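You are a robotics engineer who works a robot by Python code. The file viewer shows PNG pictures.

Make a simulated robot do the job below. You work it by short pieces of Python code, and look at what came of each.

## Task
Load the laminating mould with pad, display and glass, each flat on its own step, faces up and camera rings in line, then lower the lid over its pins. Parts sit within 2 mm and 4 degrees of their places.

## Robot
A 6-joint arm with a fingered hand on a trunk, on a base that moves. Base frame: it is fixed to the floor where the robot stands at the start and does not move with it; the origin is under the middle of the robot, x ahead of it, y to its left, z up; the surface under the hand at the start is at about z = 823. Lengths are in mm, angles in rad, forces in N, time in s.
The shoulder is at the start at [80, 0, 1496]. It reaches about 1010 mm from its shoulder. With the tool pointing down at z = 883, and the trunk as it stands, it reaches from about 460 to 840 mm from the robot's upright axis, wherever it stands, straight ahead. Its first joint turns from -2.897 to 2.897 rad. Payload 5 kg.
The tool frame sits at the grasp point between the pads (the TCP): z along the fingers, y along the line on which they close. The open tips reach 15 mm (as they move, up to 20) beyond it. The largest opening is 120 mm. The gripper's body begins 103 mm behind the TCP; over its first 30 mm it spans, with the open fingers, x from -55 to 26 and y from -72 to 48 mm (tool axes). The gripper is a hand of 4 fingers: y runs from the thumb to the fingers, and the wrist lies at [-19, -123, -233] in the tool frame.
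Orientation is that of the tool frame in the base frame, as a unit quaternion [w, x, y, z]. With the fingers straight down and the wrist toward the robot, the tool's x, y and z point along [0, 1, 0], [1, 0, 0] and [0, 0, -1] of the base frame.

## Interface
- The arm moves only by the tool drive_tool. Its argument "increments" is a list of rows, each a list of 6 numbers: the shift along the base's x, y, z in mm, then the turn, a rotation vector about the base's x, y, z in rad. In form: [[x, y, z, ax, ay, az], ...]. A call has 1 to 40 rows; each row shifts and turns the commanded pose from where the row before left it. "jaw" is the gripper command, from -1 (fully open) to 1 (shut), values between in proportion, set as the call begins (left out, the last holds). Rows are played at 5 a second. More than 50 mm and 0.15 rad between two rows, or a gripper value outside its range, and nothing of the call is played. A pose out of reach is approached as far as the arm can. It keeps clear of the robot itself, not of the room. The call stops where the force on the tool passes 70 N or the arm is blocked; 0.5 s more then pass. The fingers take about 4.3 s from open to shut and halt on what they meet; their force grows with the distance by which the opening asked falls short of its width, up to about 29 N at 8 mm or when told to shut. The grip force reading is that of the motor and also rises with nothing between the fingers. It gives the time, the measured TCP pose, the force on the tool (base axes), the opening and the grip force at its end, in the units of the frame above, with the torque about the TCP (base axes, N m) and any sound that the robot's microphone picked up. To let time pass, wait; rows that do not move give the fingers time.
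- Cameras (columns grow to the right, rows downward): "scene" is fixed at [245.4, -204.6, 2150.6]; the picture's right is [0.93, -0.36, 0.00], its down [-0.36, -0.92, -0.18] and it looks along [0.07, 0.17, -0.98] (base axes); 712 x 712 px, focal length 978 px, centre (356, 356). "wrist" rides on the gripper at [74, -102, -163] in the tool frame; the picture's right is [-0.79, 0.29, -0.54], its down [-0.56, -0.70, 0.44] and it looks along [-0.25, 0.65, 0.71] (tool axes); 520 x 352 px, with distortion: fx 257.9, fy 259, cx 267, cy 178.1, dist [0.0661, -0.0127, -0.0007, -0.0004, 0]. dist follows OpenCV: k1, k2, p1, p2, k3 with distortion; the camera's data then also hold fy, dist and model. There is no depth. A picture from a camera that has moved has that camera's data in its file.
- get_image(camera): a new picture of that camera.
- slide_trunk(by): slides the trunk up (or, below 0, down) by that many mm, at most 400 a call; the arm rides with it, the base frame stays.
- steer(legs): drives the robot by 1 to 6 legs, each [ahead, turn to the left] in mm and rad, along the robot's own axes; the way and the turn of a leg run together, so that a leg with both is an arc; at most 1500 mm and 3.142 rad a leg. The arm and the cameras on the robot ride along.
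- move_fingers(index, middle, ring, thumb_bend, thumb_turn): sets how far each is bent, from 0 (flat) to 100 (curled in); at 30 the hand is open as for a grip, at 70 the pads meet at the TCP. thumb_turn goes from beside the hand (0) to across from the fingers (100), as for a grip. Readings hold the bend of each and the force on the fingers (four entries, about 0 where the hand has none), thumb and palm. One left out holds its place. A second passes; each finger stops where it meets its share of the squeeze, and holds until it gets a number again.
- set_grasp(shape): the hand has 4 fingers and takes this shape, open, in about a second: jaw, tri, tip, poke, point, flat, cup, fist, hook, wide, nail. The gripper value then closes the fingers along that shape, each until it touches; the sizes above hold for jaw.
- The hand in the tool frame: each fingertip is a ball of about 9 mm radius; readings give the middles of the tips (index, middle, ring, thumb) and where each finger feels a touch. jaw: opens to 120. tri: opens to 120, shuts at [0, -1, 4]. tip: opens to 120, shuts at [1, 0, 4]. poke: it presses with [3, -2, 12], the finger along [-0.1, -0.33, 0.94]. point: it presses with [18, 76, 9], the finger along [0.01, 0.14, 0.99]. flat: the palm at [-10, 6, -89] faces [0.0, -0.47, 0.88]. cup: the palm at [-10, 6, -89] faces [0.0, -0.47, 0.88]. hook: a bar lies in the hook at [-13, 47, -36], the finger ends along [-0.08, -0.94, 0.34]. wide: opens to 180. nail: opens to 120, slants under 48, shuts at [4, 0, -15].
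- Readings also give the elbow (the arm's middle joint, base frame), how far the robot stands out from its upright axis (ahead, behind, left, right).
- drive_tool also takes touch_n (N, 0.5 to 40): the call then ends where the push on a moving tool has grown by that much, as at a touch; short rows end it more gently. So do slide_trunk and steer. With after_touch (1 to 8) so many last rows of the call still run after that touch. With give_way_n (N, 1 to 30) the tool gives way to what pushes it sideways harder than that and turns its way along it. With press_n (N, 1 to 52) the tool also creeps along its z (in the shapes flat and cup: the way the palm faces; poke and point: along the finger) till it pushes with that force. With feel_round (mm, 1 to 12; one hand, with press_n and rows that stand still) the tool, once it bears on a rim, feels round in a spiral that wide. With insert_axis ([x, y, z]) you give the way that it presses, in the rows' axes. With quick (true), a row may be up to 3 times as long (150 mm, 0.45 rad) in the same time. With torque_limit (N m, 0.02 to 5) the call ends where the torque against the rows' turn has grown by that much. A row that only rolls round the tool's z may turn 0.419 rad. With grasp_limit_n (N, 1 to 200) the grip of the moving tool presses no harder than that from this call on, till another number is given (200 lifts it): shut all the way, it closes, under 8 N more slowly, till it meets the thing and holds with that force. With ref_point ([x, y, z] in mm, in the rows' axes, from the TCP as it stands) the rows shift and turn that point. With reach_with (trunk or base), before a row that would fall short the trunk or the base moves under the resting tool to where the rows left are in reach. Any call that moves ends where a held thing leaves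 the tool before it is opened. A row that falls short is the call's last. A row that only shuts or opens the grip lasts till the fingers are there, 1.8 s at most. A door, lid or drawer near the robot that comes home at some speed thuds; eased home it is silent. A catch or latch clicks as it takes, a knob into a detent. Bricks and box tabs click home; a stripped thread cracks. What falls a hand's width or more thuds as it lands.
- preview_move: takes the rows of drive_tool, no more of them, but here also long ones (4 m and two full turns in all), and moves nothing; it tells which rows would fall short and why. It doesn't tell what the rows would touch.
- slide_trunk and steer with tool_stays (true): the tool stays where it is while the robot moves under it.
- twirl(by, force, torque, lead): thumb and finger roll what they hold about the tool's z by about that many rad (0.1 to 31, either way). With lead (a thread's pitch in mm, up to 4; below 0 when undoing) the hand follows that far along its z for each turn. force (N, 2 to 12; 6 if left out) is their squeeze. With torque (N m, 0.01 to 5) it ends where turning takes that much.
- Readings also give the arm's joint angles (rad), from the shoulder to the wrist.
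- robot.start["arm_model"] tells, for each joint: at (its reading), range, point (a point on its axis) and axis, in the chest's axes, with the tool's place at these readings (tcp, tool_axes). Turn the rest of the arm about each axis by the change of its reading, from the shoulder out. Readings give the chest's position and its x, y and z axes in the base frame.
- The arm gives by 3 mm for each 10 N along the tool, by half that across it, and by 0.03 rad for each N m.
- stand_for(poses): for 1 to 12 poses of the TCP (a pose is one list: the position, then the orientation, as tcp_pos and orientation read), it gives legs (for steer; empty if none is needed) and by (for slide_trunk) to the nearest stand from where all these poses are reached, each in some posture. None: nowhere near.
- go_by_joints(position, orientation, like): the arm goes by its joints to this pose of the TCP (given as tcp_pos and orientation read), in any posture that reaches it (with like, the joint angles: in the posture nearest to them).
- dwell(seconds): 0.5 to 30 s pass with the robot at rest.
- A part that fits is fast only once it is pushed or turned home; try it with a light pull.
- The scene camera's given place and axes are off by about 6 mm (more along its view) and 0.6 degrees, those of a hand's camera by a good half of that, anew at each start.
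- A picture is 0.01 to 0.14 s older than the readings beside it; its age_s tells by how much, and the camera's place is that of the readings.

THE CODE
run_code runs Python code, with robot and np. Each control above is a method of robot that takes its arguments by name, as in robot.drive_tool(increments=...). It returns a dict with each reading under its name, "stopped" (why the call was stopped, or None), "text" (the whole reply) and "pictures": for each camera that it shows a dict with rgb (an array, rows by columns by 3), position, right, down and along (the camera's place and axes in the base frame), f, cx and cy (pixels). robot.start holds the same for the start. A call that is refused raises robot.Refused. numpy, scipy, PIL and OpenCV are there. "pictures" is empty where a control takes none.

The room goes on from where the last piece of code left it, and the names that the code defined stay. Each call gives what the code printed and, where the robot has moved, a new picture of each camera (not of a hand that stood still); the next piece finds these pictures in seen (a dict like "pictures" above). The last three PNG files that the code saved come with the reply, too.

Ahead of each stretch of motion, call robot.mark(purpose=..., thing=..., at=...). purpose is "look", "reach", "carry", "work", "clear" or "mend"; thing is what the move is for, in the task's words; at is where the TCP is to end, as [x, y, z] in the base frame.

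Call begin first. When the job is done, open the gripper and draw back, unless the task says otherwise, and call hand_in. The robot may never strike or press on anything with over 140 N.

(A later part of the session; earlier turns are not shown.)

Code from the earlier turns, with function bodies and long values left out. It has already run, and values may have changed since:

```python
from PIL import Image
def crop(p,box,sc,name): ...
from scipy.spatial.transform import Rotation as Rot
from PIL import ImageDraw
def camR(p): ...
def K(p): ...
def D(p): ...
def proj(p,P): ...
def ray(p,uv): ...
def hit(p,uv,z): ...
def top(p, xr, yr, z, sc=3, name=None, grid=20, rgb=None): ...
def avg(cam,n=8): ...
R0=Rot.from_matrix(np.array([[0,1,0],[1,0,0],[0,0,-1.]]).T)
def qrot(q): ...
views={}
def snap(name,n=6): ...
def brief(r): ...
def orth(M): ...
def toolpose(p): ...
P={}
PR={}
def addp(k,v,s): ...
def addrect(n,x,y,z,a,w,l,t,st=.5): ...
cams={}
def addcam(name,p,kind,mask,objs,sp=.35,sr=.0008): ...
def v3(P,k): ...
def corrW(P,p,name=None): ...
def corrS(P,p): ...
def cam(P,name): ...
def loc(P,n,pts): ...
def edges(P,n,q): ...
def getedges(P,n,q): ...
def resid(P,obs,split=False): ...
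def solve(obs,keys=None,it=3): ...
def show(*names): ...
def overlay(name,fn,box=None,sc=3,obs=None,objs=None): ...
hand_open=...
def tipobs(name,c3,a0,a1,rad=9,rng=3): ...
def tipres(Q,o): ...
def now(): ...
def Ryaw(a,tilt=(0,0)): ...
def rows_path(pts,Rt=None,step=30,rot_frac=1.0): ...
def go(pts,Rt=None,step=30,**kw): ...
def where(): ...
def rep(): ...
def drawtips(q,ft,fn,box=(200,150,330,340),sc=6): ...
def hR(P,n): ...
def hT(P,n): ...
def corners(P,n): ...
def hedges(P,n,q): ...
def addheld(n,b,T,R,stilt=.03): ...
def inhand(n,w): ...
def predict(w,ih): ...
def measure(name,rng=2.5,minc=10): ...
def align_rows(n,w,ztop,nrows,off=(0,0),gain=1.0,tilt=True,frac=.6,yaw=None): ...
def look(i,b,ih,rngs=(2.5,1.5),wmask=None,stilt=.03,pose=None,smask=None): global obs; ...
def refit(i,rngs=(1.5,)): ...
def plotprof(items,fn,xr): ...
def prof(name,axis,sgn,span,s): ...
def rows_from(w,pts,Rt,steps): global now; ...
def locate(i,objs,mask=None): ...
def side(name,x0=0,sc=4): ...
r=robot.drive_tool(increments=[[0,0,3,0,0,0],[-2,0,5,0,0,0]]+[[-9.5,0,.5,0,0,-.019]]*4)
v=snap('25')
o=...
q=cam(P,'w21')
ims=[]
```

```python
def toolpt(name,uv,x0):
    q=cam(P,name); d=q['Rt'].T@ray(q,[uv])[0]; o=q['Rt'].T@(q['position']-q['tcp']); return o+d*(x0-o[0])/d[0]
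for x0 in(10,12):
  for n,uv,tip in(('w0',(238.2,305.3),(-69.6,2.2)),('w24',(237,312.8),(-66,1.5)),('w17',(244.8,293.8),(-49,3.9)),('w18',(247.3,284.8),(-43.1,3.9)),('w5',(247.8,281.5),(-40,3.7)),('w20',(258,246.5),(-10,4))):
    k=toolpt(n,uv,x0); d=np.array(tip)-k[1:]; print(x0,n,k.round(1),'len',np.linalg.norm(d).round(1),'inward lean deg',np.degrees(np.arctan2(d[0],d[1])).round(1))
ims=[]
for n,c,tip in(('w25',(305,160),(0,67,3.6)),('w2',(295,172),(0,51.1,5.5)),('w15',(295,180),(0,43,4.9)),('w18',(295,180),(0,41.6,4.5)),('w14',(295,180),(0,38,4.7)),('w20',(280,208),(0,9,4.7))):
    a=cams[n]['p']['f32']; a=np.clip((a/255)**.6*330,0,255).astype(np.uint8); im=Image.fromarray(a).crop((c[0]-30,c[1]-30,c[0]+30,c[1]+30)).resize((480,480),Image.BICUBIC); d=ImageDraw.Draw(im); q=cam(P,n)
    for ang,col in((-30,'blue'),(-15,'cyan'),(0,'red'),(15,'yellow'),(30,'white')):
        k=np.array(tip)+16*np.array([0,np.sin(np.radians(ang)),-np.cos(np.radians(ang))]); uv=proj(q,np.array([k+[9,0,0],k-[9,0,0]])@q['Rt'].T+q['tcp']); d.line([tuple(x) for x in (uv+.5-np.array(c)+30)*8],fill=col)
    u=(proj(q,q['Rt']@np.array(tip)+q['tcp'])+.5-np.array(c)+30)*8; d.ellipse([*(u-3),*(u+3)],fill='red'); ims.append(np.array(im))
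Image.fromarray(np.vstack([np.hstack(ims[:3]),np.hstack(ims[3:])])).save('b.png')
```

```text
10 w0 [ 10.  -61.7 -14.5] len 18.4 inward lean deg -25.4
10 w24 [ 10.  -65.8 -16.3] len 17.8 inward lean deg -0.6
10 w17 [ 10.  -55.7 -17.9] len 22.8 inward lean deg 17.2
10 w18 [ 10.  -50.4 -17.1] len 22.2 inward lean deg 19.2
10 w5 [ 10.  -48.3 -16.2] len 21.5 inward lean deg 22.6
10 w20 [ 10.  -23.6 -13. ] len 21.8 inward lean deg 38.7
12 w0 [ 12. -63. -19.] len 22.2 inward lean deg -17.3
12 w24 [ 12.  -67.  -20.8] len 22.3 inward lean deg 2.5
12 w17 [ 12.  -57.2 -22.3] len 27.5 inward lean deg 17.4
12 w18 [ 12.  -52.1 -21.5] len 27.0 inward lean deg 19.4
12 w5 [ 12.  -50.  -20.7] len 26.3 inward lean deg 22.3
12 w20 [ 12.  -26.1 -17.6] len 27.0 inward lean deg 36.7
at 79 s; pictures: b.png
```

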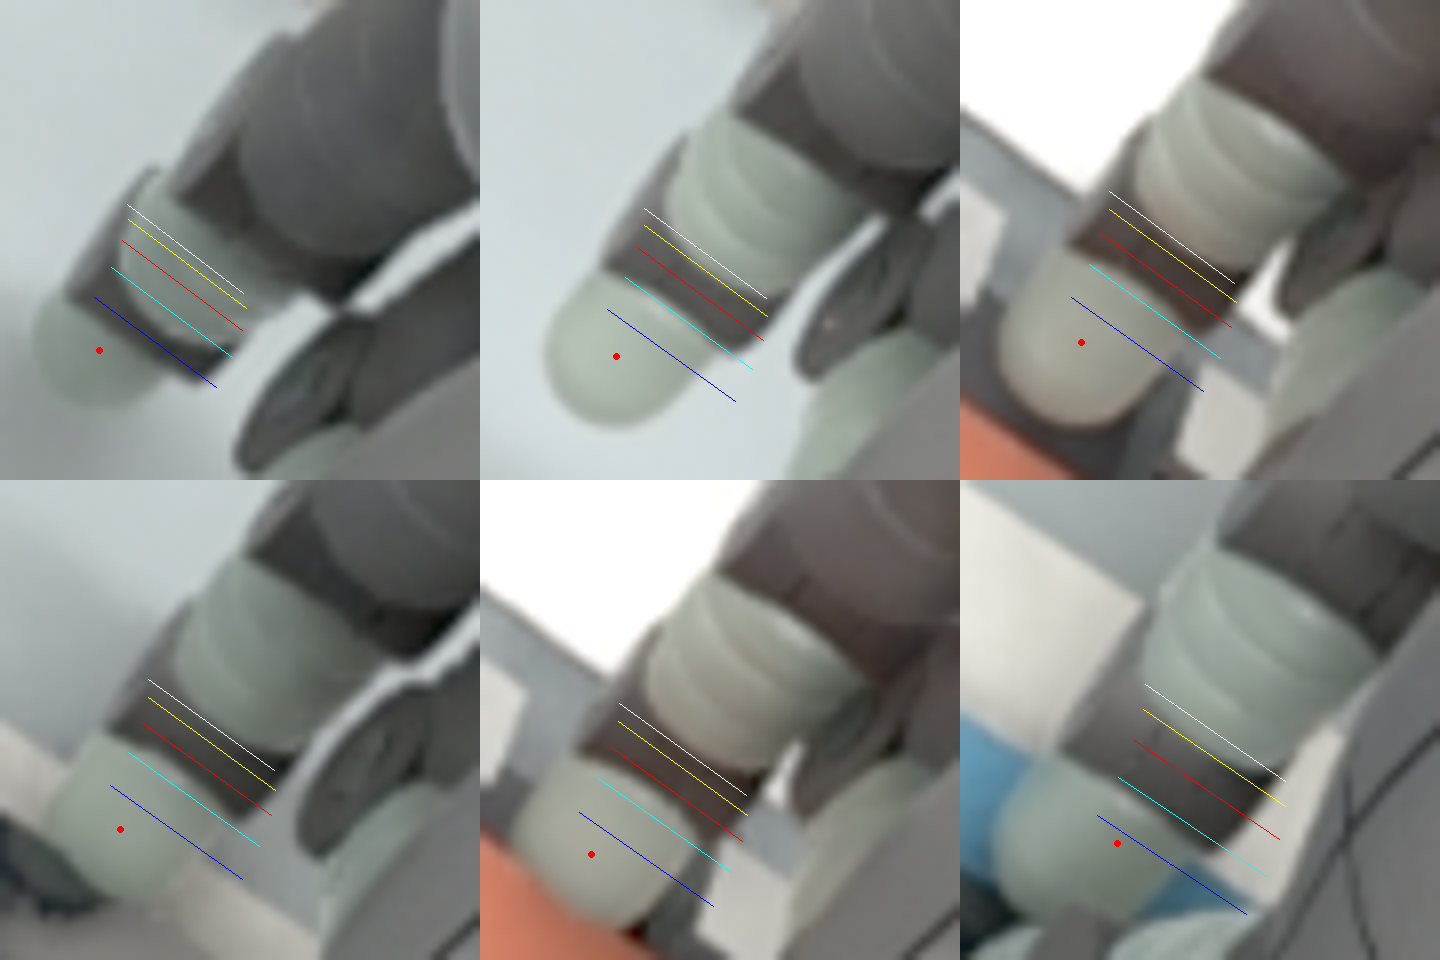

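```python
robot.mark(purpose="mend",thing="display",at=[568,89,838])
r=robot.move_fingers(index=54,thumb_bend=34); brief(r); where(); print(r['bend'],r['shape'])
v=snap('26',3); crop(v['W'],(120,120,380,352),5,'a.png')
```

```text
{'stopped': None, 'time': 80.8, 'tcp_pos': [570.3, 88.5, 856.7], 'orientation': [0.001, 0.733, 0.68, 0.001], 'wrist_force': [0.2, 0.8, 0.2], 'ft_torque': [0.0, -0.03, 0.01], 'width': 110.2, 'gripper_force': 0.1, 'finger forces': [0.0, 0.1, 0.0, 0.0, 0.0, 0.1], 'fingertips': [[6.8, 54.5, 7.0], [-12.5, -4.0, -55.0], [-32.4, -7.9, -65.8], [1.2, -70.1, 2.0]]}
  > mean force: [0.03, -0.14, 0.11]
now [571.83  89.39 857.71] rot [ 0.0017 -0.0004 -0.0743]
[38.0, 93.0, 95.0, 33.0, 97.0] fingers
at 81 s; pictures: scene, wrist, a.png
```

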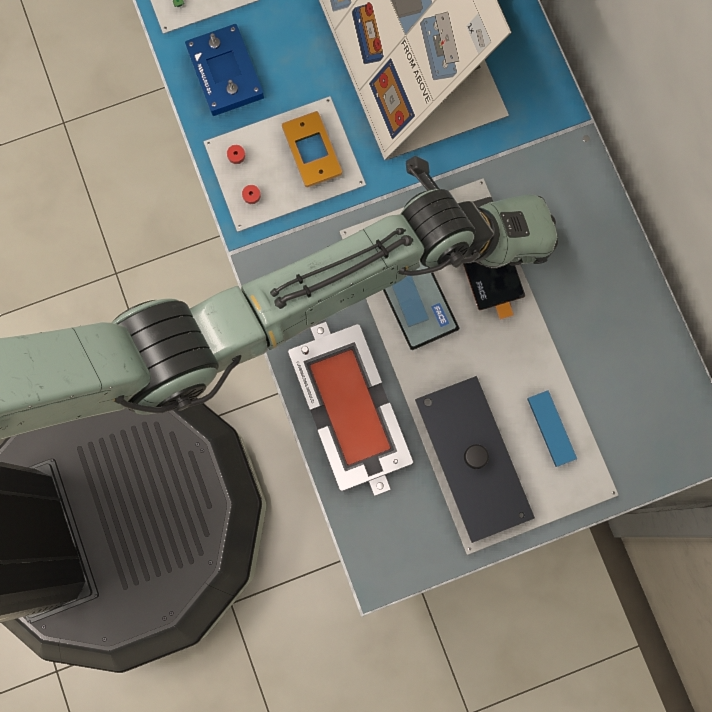

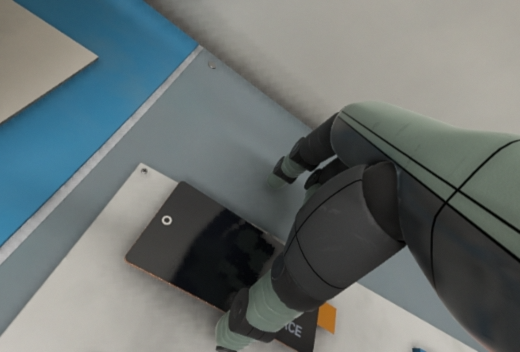

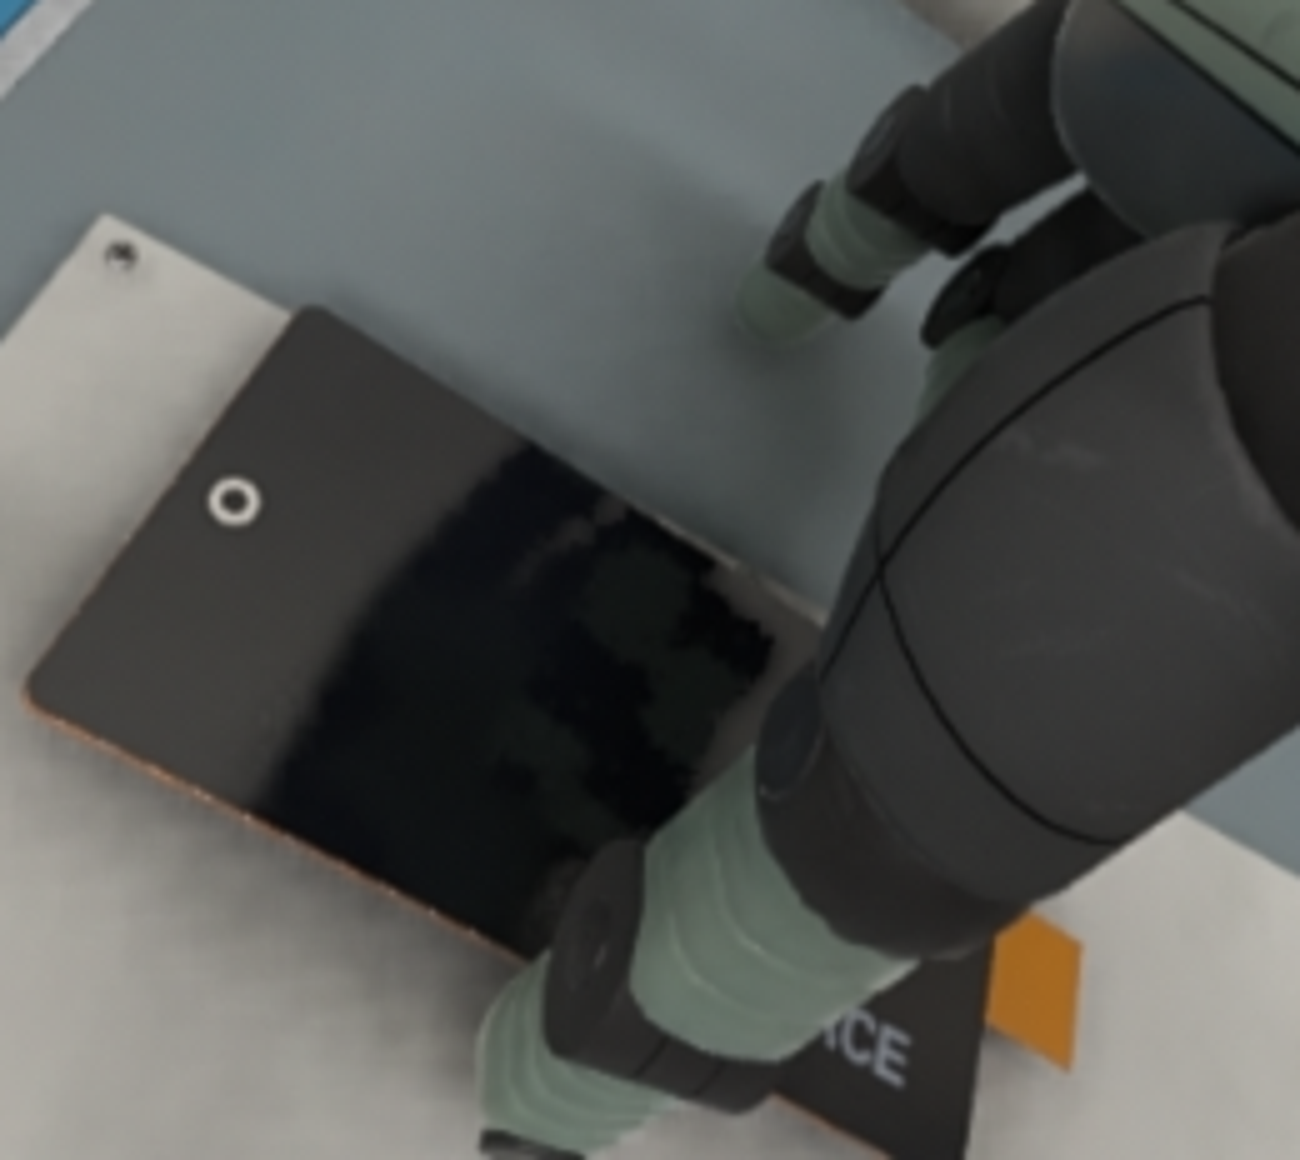

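```python
r=robot.move_fingers(index=54,thumb_bend=37); brief(r); print(r['bend'],r['shape'])
r=robot.drive_tool(increments=[[-1.5,.1,0,0,0,0]]*5); brief(r); print(r['bend'],r['shape']); where()
v=snap('27',3); crop(v['W'],(120,120,380,352),5,'a.png')
```

```text
{'stopped': None, 'time': 82.1, 'tcp_pos': [570.3, 88.5, 856.6], 'orientation': [0.001, 0.733, 0.68, 0.001], 'wrist_force': [-0.2, 0.6, 0.0], 'ft_torque': [0.03, 0.01, 0.05], 'width': 93.3, 'gripper_force': 0.1, 'finger forces': [0.1, 0.0, 0.0, 0.0, 0.0, 0.0], 'fingertips': [[7.8, 46.5, 8.0], [-12.5, -4.0, -55.0], [-32.4, -7.9, -65.8], [1.8, -60.9, 3.8]]}
  > mean force: [0.0, 0.02, 0.07]
[42.0, 93.0, 95.0, 36.0, 97.0] fingers
{'stopped': None, 'time': 83.5, 'tcp_pos': [563.5, 89.0, 857.7], 'orientation': [0.001, 0.733, 0.68, 0.001], 'wrist_force': [-0.7, 0.2, 0.1], 'ft_torque': [-0.01, 0.01, 0.02], 'width': 88.7, 'gripper_force': 0.1, 'finger forces': [0.0, 0.0, 0.0, 0.0, 0.0, 0.0], 'fingertips': [[7.2, 43.5, 8.1], [-12.5, -4.0, -55.0], [-32.4, -7.9, -65.8], [1.7, -60.2, 4.4]]}
  > joints allow a turn about the tool's z of: [0.873, -1.047]
[45.0, 93.0, 95.0, 37.0, 98.0] fingers
now [563.58  89.26 858.27] rot [ 0.0002 -0.0019 -0.0741]
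at 84 s; pictures: scene, wrist, a.png
```

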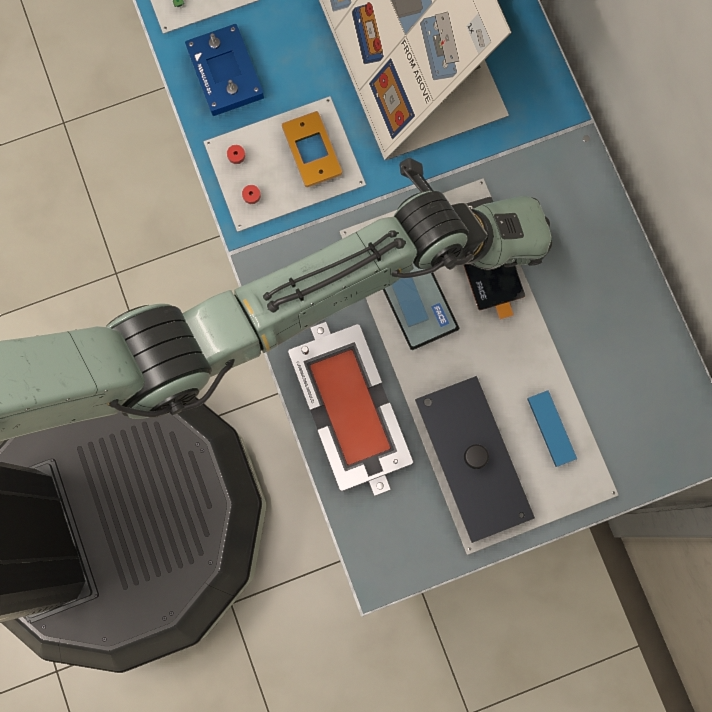

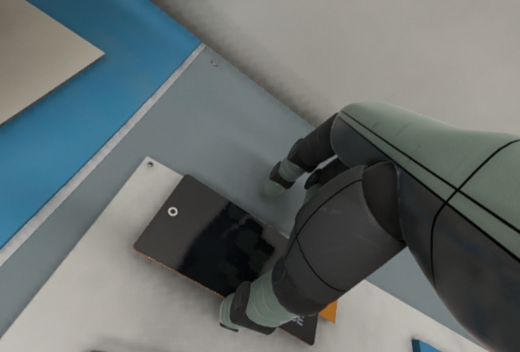

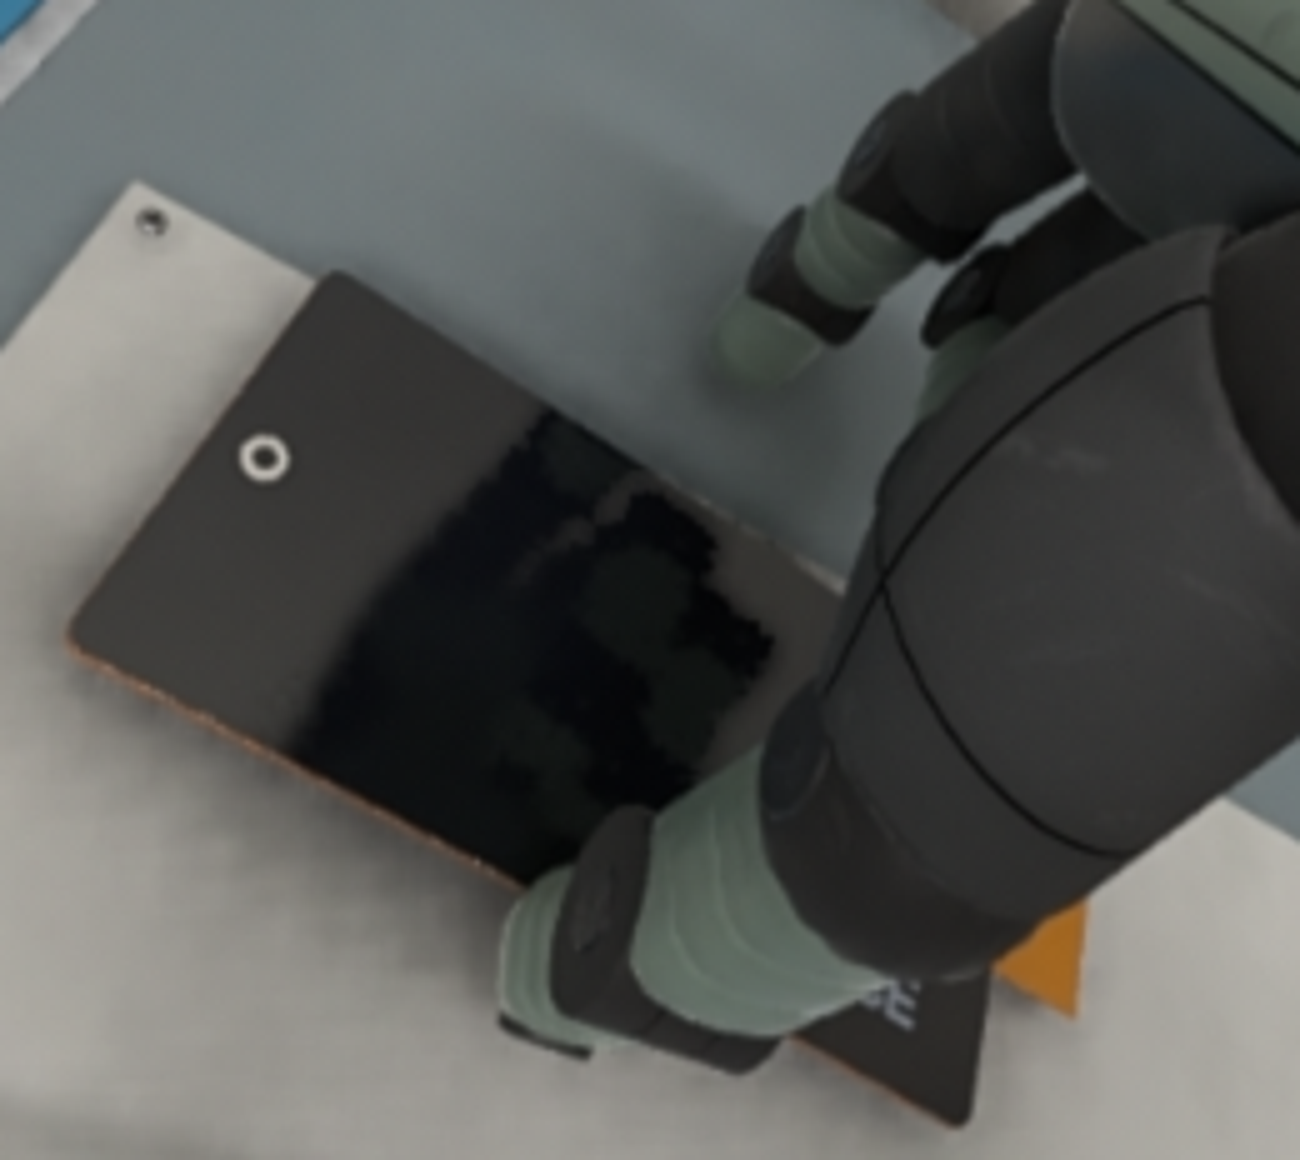

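```python
addcam('w27',views['27']['W'],'W',hand_open,['mat','h25'],sp=.6,sr=.001); cams['w27']['occ']=['h25']
for rng in(3,1.5): o=measure('w27',rng); solve(o,[k for k in P if k.startswith('w27.')],2)
k=toolpt('w27',(237.9,301.9),11); d=np.array([-60.5,4.1])-k[1:]; print('lean',np.degrees(np.arctan2(*d)),np.linalg.norm(d))
TH=np.array([1.5,-60.5,4.1]); IX=np.array([7.7,23.5,7.3])
def pinchR(TH,IX,a):
    d=IX-TH; return (Rot.from_rotvec([0,0,a])*Rot.from_rotvec([0,-np.arctan2(d[2],np.hypot(d[0],d[1])),0])*Rot.from_rotvec([0,0,-np.arctan2(d[0],d[1])])*R0).as_matrix()
Rg=pinchR(TH,IX,P['h25.a']); print(Rg@(IX-TH))
def tcp_for(n,lx,ly,z,Rg,TH): p=hT(P,n)+Rot.from_rotvec([0,0,P[n+'.a']]).apply([lx,ly,0]); p[2]=z; return p-Rg@TH
pts=[tcp_for('h25',-47,-.3,848,Rg,TH),tcp_for('h25',-46.5,-.3,838,Rg,TH),tcp_for('h25',-46,-.3,832,Rg,TH)]; print(pts)
robot.mark(purpose="mend",thing="display",at=[float(x) for x in pts[1]])
rows=rows_from('w27',pts,None,[2,2.5,.8]); rv=Rot.from_matrix(Rg@cam(P,'w27')['Rt'].T).as_rotvec()
for i in range(3): rows[i][3:]=[float(x) for x in rv/3]
r=robot.drive_tool(increments=rows,touch_n=2.5); brief(r); print(r['bend']); where()
def locate2(i,objs,mask,occ=None,n=4):
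    i=str(i); v=snap(i,n); addcam('w'+i,v['W'],'W',mask,objs,sp=.6,sr=.001); cams['w'+i]['occ']=occ or []
    for rng in(3,1.5): o=measure('w'+i,rng); solve(o,[k for k in P if k.startswith('w'+i+'.')],2)
    q=cam(P,'w'+i); print('tcp',q['tcp'].round(2),Rot.from_matrix(q['Rt']@R0.as_matrix().T).as_rotvec().round(4)); return q
def tipsrel(q,r,n):
    for j in(0,3): print('tip',j,(Rot.from_rotvec([0,0,-P[n+'.a']]).apply(q['tcp']+q['Rt']@r['fingertips'][j]-hT(P,n))).round(2))
hand_asym=[[(520,125),(345,95),(280,140),(255,195),(262,222),(290,225),(270,255),(230,285),(212,330),(225,340),(280,342),(325,322),(405,260),(470,352),(520,352)]]
q=locate2(28,['mat','h25','glass'],hand_asym,['h25']); tipsrel(q,r,'h25'); overlay('w28','a.png',(100,110,380,352),5)
```

```text
lean -0.5689767138629152 18.84046191632636
[ 8.40634291e+01 -6.16602697e+00  6.21852953e-16]
[array([559.63413598,  83.68209125, 854.38347388]), array([560.13279633,  83.64551467, 844.38347388]), array([560.63145669,  83.60893808, 838.38347388])]
{'stopped': "stopped in row 16: the force on the tool changed by as much as was asked; the commanded pose now lies on the row's line, as far along as the tool got", 'time': 87.2, 'tcp_pos': [559.9, 84.6, 841.1], 'orientation': [0.012, 0.758, 0.652, 0.012], 'wrist_force': [0.1, 0.5, 0.7], 'ft_torque': [-0.03, 0.12, 0.0], 'width': 88.7, 'gripper_force': 0.4, 'finger forces': [0.0, 0.0, 0.0, 0.0, 0.8, 0.1], 'fingertips': [[7.2, 43.5, 8.1], [-12.5, -4.0, -55.0], [-32.4, -7.9, -65.8], [0.0, -60.2, 3.8]]}
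  > touch: [-, -, -, [4.1, -65.8, 12.7]]
  > joints allow a turn about the tool's z of: [0.873, -1.047]
  > stopped in row 16: the force on the tool changed by as much as was asked; the commanded pose now lies on the row's line, as far along as the tool got
[45.0, 93.0, 95.0, 37.0, 98.0]
now [559.92  84.14 841.6 ] rot [-0.0012 -0.0323 -0.1501]
tcp [560.59  83.73 840.89] [-0.0003 -0.0329 -0.1504]
tip 0 [58.15 -2.31 -1.51]
tip 3 [-45.89  -1.49  -0.63]
at 87 s; pictures: scene, wrist, a.png
```

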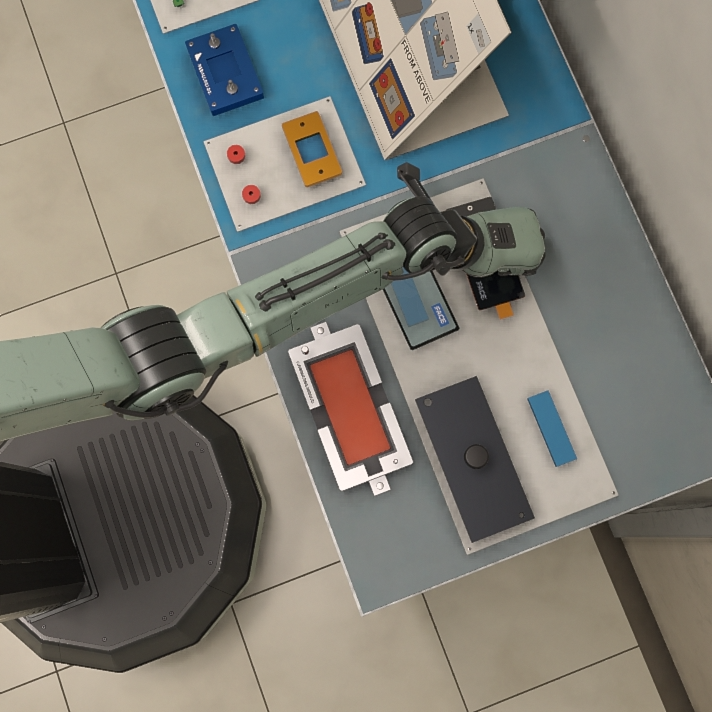

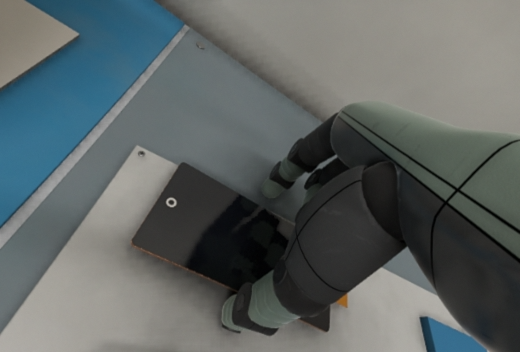

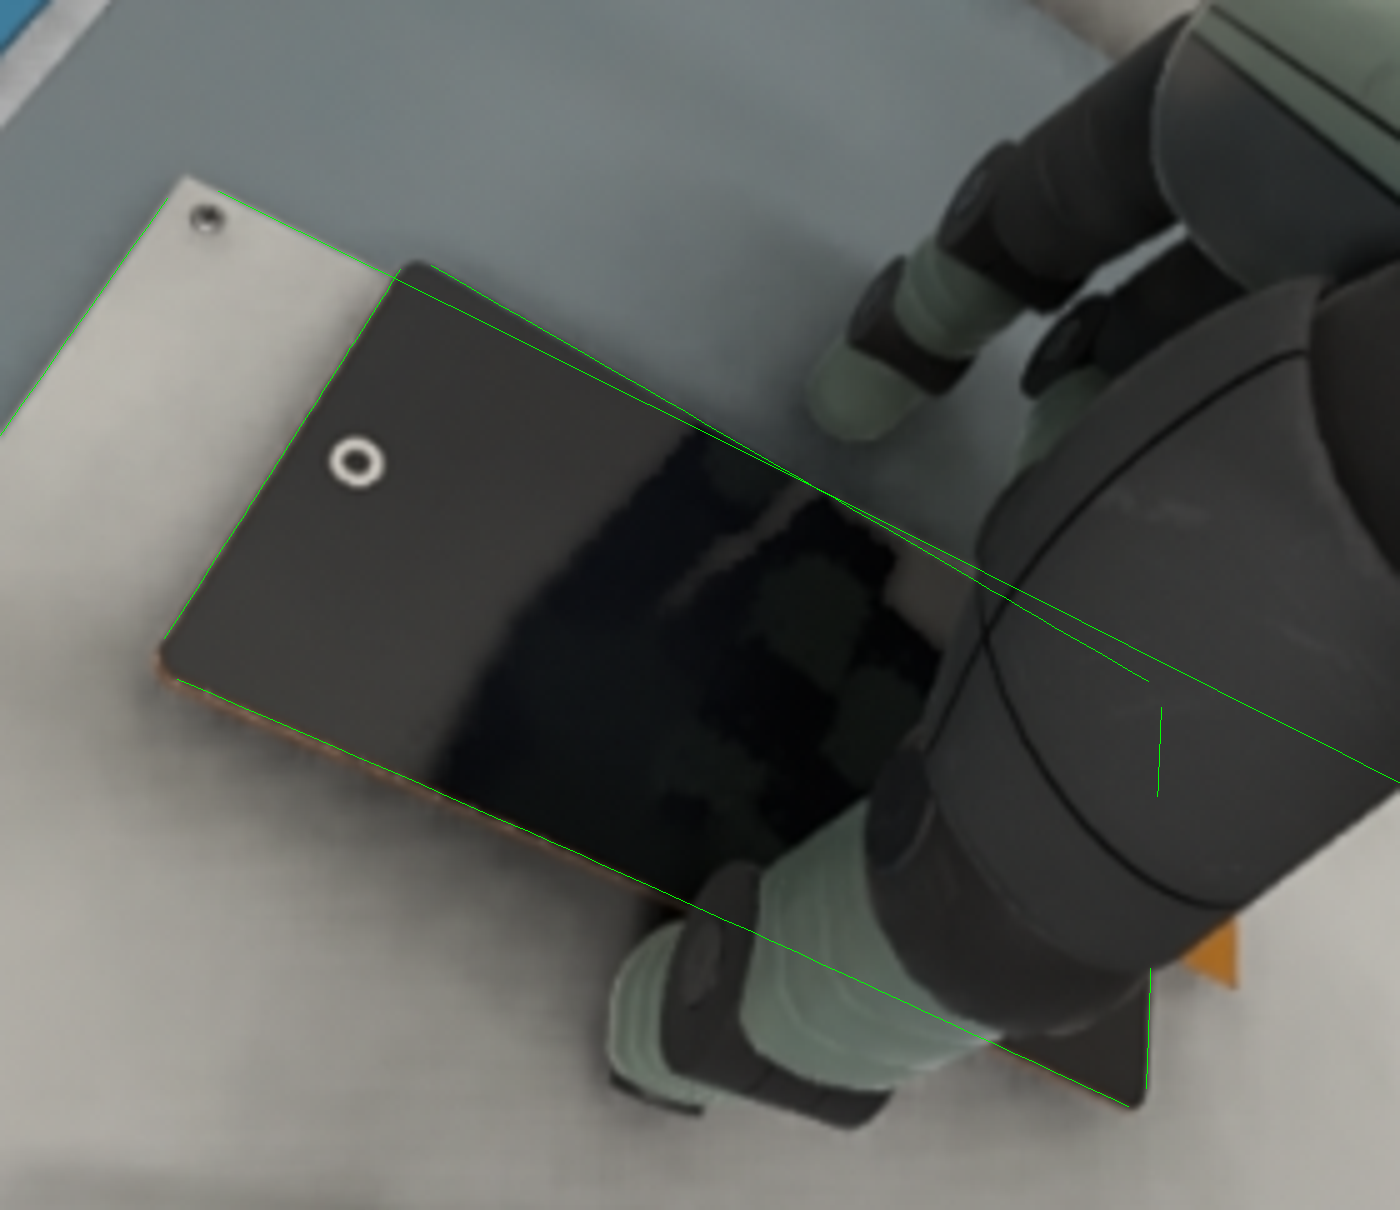

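```python
d=Rot.from_rotvec([0,0,P['h25.a']]).apply([3.8,1.0,0.1])
r=robot.drive_tool(increments=[[*map(float,d/2),0,0,.004]]*2,grasp_limit_n=4); brief(r)
for i in range(4):
    r=robot.move_fingers(index=62); brief(r); print(r['bend'])
    if r['finger forces'][0]>2.5: break
r29=r
q=locate2(29,['mat','glass'],hand_asym,['h25']); tipsrel(q,r,'h25'); overlay('w29','a.png',(100,110,380,352),5,objs=['h25','mat'])
```

```text
{'stopped': None, 'time': 88.1, 'tcp_pos': [564.4, 84.5, 842.9], 'orientation': [0.014, 0.755, 0.655, 0.013], 'wrist_force': [0.0, -0.1, 0.6], 'ft_torque': [0.04, 0.02, 0.0], 'width': 89.2, 'gripper_force': 0.2, 'finger forces': [0.1, 0.0, 0.1, 0.0, 0.6, 0.0], 'fingertips': [[7.2, 43.5, 8.1], [-12.5, -4.0, -55.0], [-32.4, -7.9, -65.8], [-0.1, -59.7, 3.5]]}
  > touch: [-, -, -, [3.6, -66.7, 13.0]]
  > joints allow a turn about the tool's z of: [0.698, -1.047]
{'stopped': None, 'time': 89.4, 'tcp_pos': [562.9, 83.7, 841.5], 'orientation': [0.014, 0.755, 0.655, 0.013], 'wrist_force': [-0.4, 0.4, 1.1], 'ft_torque': [0.03, 0.1, -0.01], 'width': 79.8, 'gripper_force': 0.6, 'finger forces': [0.1, 0.0, 0.1, 0.0, 1.4, 0.0], 'fingertips': [[8.1, 34.6, 7.9], [-12.5, -4.0, -55.0], [-32.4, -7.9, -65.8], [1.2, -60.0, 4.0]]}
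  > mean force: [-0.17, -0.43, 0.94]
  > touch: [-, -, -, [4.5, -65.5, 12.1]]
[51.0, 93.0, 95.0, 35.0, 98.0]
{'stopped': None, 'time': 90.4, 'tcp_pos': [563.1, 83.7, 841.4], 'orientation': [0.014, 0.755, 0.655, 0.013], 'wrist_force': [-0.5, -0.3, 0.8], 'ft_torque': [0.0, 0.1, 0.01], 'width': 73.2, 'gripper_force': 0.8, 'finger forces': [0.1, 0.0, 0.0, 0.0, 1.3, 0.0], 'fingertips': [[7.4, 28.5, 8.2], [-12.5, -4.0, -55.0], [-32.4, -7.9, -65.8], [1.2, -60.0, 4.0]]}
  > mean force: [-0.05, -0.25, 0.7]
  > touch: [-, -, -, [3.7, -66.3, 12.7]]
[55.0, 93.0, 95.0, 36.0, 99.0]
{'stopped': None, 'time': 91.6, 'tcp_pos': [563.3, 83.7, 841.1], 'orientation': [0.016, 0.756, 0.655, 0.013], 'wrist_force': [-0.2, -0.3, 0.8], 'ft_torque': [-0.01, 0.04, 0.0], 'width': 70.5, 'gripper_force': 1.8, 'finger forces': [1.6, 0.0, 0.0, 0.1, 1.9, 0.1], 'fingertips': [[8.3, 23.6, 5.0], [-12.5, -4.0, -55.0], [-32.4, -7.9, -65.8], [1.9, -62.0, 3.3]]}
  > mean force: [0.1, 0.07, 0.55]
  > touch: [[7.0, 14.7, 4.7], -, -, [2.9, -55.0, 5.3]]
[61.0, 93.0, 95.0, 37.0, 99.0]
{'stopped': None, 'time': 92.4, 'tcp_pos': [563.2, 83.8, 841.3], 'orientation': [0.015, 0.755, 0.655, 0.013], 'wrist_force': [-0.8, -0.3, 0.1], 'ft_torque': [0.01, 0.02, -0.02], 'width': 69.8, 'gripper_force': 2.1, 'finger forces': [2.0, 0.0, 0.1, 0.1, 2.3, 0.0], 'fingertips': [[7.3, 23.9, 4.8], [-12.5, -4.0, -55.0], [-32.4, -7.9, -65.8], [3.5, -61.8, 2.7]]}
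  > mean force: [0.06, -0.31, 0.2]
  > touch: [[6.4, 15.5, 5.0], -, -, [3.2, -53.6, 4.3]]
[60.0, 93.0, 95.0, 37.0, 98.0]
tcp [563.51  83.65 842.51] [-0.0028 -0.0391 -0.1412]
tip 0 [41.4  -0.34  2.91]
tip 3 [-44.37   1.69   1.65]
at 92 s; pictures: scene, wrist, a.png
```

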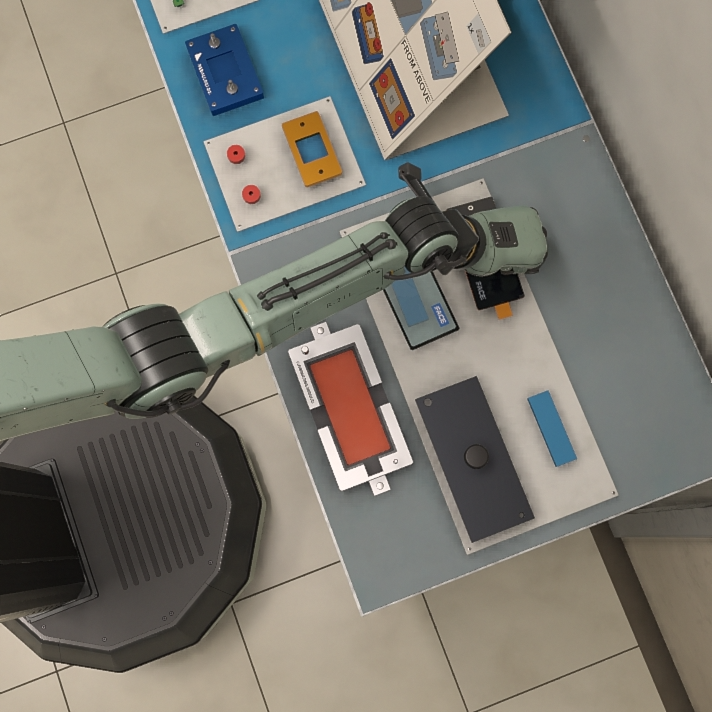

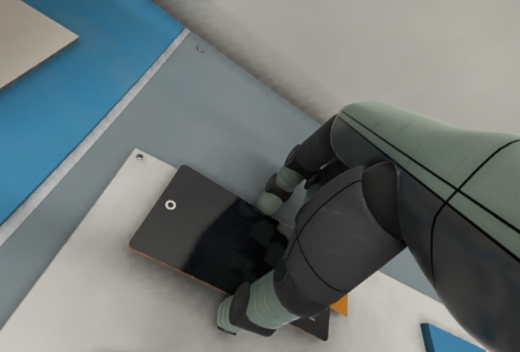

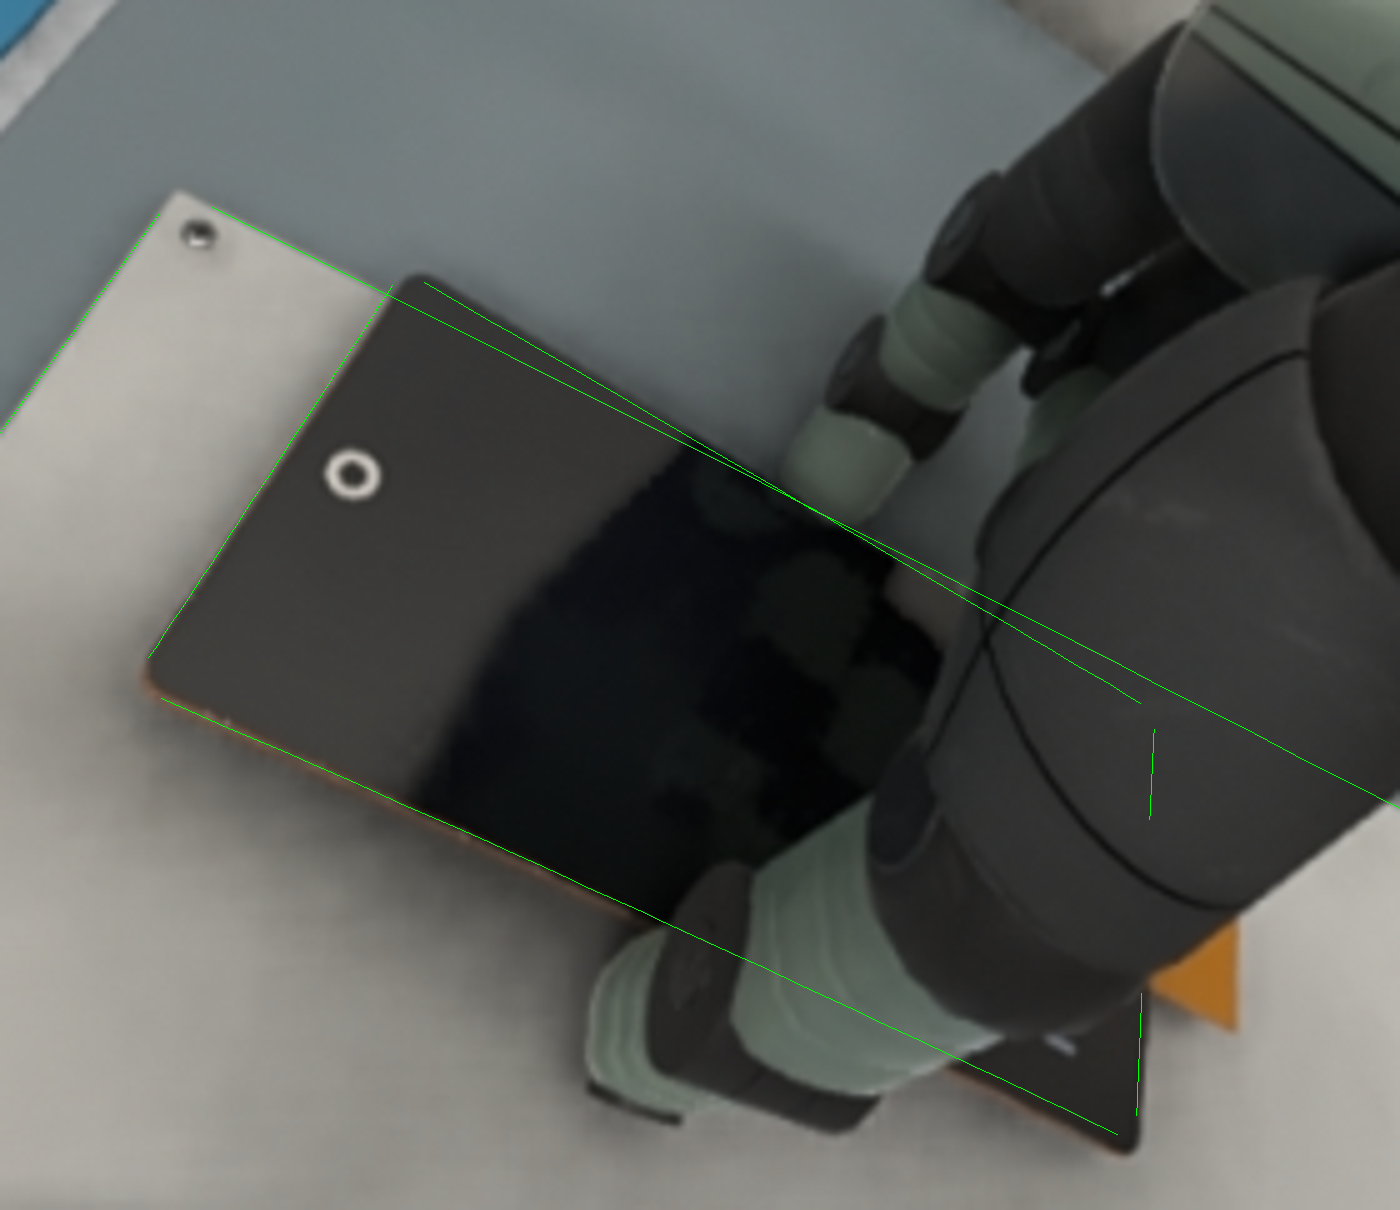

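```python
def heldfit(i,b,pose,wobjs,smask,wmask=None,rngs=(3,1.5),skip=(),sbox=(420,170,560,340),new=True,stilt=.05):
    i=str(i); h='h'+i; v=snap(i,4) if new else views[i]
    addcam('w'+i,v['W'],'W',wmask or hand_asym,wobjs+[h],sp=.6,sr=.001); cams['w'+i]['occ']=[h]; cams['w'+i]['skip']=set(skip)
    if callable(pose): pose=pose('w'+i)
    addheld(h,b,*pose,stilt=stilt)
    if smask: addcam('s'+i,v['S'],'S',smask,[h])
    for rng in rngs:
        o=measure('w'+i,rng,6)+(measure('s'+i,min(2,rng),6) if smask else []); solve(o,[k for k in P if k.split('.')[0] in(h,'w'+i)],2)
    for oo,rr in zip(o,resid(P,o)):
        if oo['obj']==h or abs(np.median(rr))>.2: print(' ',oo['cam'],oo['obj'],oo['k'],len(rr),round(np.median(rr),2),round(rr.std(),2),end=';')
    print(); show(h); q=cam(P,'w'+i); print('tcp',q['tcp'].round(2),Rot.from_matrix(q['Rt']@R0.as_matrix().T).as_rotvec().round(4))
    a,bb=inhand(h,'w'+i); print('inhand',a.round(2),Rot.from_matrix(R0.as_matrix()@bb).as_rotvec().round(4))
    for j in(0,3): print('tip in part',j,(bb.T@(np.array(r['fingertips'][j])-a)).round(2))
    overlay('w'+i,'a.png',(90,110,380,352),5,o)
    if smask: overlay('s'+i,'b.png',sbox,6,o)
    return o
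hand_asym=[[(520,125),(345,95),(280,140),(253,200),(258,215),(280,220),(296,215),(283,250),(268,262),(262,272),(238,280),(213,305),(213,335),(280,342),(288,322),(315,321),(332,308),(405,260),(470,352),(520,352)]]
sm29=[[(200,330),(380,210),(400,155),(445,215),(490,210),(545,200),(552,262),(520,280),(470,285),(380,305),(200,440)]]
o=heldfit(29,'disp',(hT(P,'h25'),hR(P,'h25')),['mat'],sm29,new=False)
```

```text
w29 h29 x+1 63 0.01 0.24;  w29 h29 y+1 69 0.0 0.1;  w29 h29 x-1 100 0.05 0.27;  w29 h29 y-a 20 -0.01 0.16;  s29 h29 x+1 20 -0.02 0.25;  s29 h29 y+1 34 0.04 0.11;  s29 h29 x-1 18 -0.11 0.09;  s29 h29 y-a 10 -0.02 0.12;  s29 h29 y-b 10 -0.04 0.1;
h29 x=546.89±0.13 y=90.77±0.06 z=836.37±0.25 rx=0.0025±0.0028 ry=-0.0095±0.0031 a=-0.0886±0.0011
tcp [564.35  83.8  841.42] [-0.0025 -0.0387 -0.1409]
inhand [  4.45 -18.44   4.35] [0.0044 0.0296 0.0523]
tip in part 0 [42.43  0.63  0.79]
tip in part 3 [-43.38   1.32   0.36]
at 92 s; pictures: a.png, b.png
```

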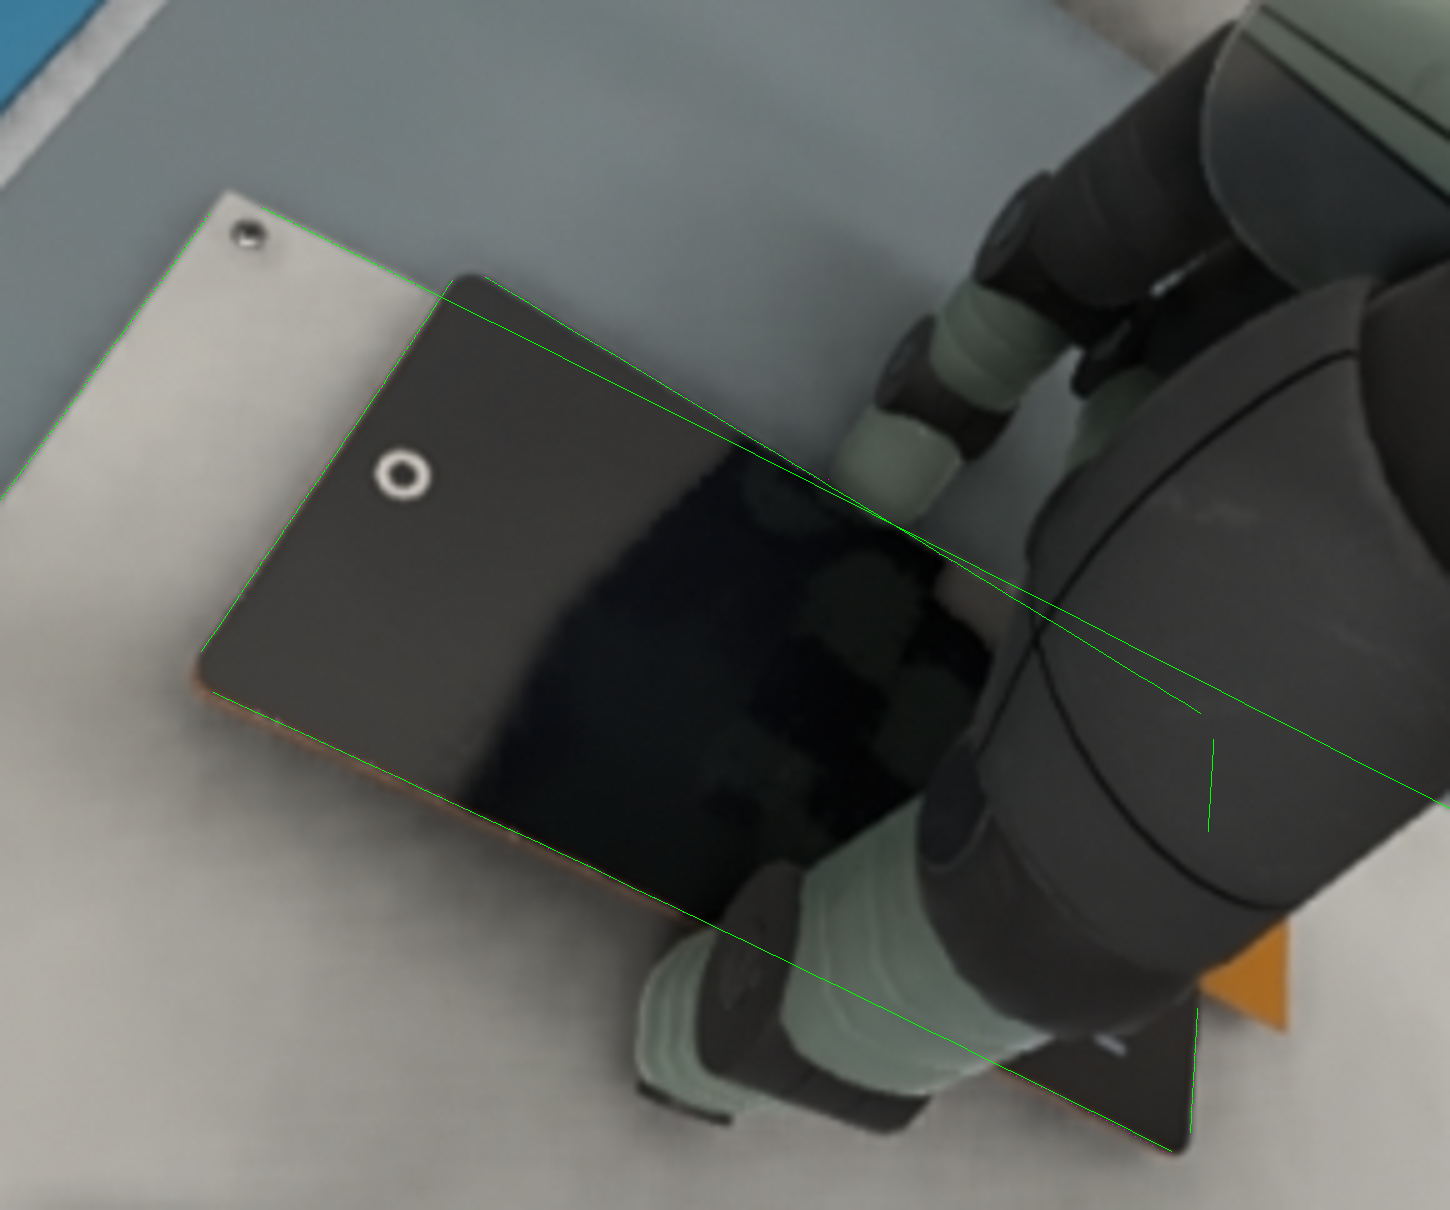

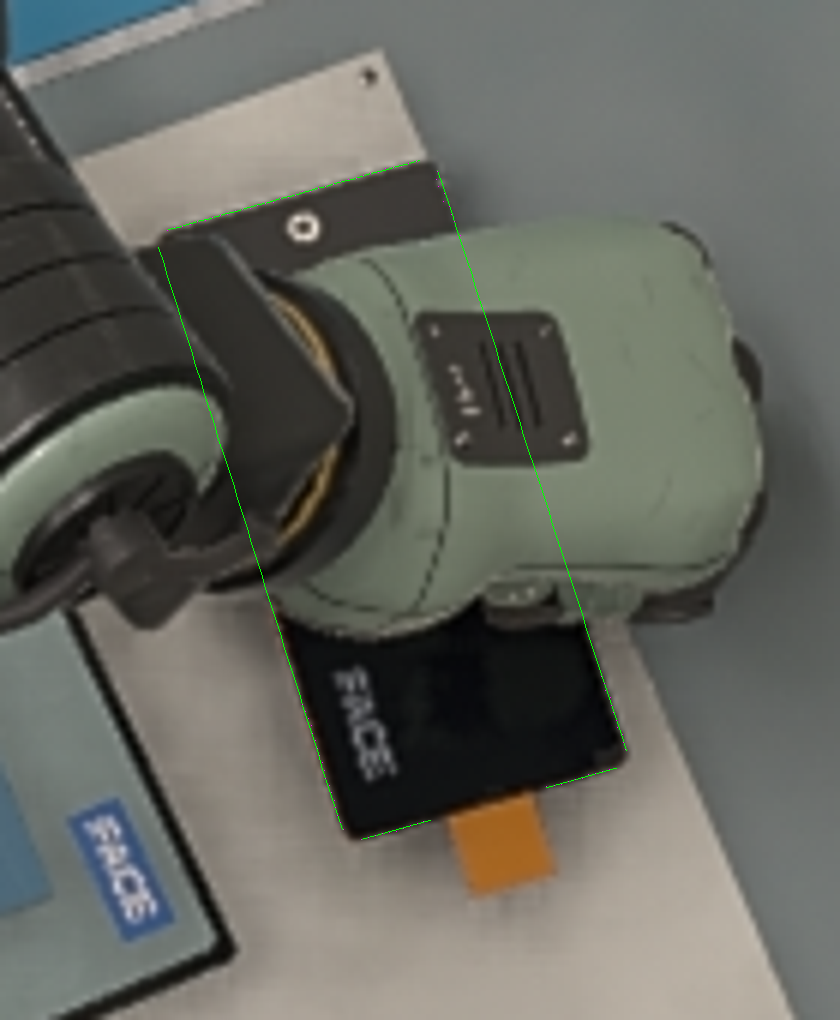

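```python
robot.mark(purpose="carry",thing="display",at=[312,-48,843])
r=robot.drive_tool(increments=[[0,0,1,0,0,0]]*4); brief(r)
ih=inhand('h29','w29')
o=heldfit(30,'disp',lambda w:predict(w,ih),['mat'],sm29)
```

```text
{'stopped': None, 'time': 93.4, 'tcp_pos': [564.4, 83.6, 845.0], 'orientation': [0.015, 0.755, 0.656, 0.014], 'wrist_force': [0.3, 0.1, 0.5], 'ft_torque': [0.01, -0.05, 0.01], 'width': 69.8, 'gripper_force': 2.0, 'finger forces': [2.1, 0.0, 0.0, 0.0, 2.1, 0.0], 'fingertips': [[7.3, 23.9, 4.8], [-12.5, -4.0, -55.0], [-32.4, -7.9, -65.8], [3.5, -61.8, 2.7]]}
  > touch: [[6.4, 16.2, 4.7], -, -, [3.0, -53.0, 2.6]]
  > joints allow a turn about the tool's z of: [0.873, -1.047]
  w30 h30 x+1 63 -0.02 0.16;  w30 h30 y+1 69 0.06 0.12;  w30 h30 x-1 100 0.02 0.21;  w30 h30 y-a 18 -0.01 0.15;  s30 h30 x+1 22 -0.0 0.22;  s30 h30 y+1 37 -0.01 0.1;  s30 h30 x-1 18 -0.05 0.12;  s30 h30 y-a 10 -0.03 0.1;  s30 h30 y-b 10 -0.19 0.18;
h30 x=546.85±0.12 y=90.59±0.06 z=839.42±0.24 rx=0.0549±0.0028 ry=-0.0183±0.0030 a=-0.0941±0.0011
tcp [564.42  83.79 844.66] [-0.0034 -0.0411 -0.1416]
inhand [  4.25 -18.55   4.49] [0.0581 0.0294 0.0463]
tip in part 0 [42.54  1.1   0.82]
tip in part 3 [-43.27   1.32   0.5 ]
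at 93 s; pictures: scene, wrist, a.png, b.png
```

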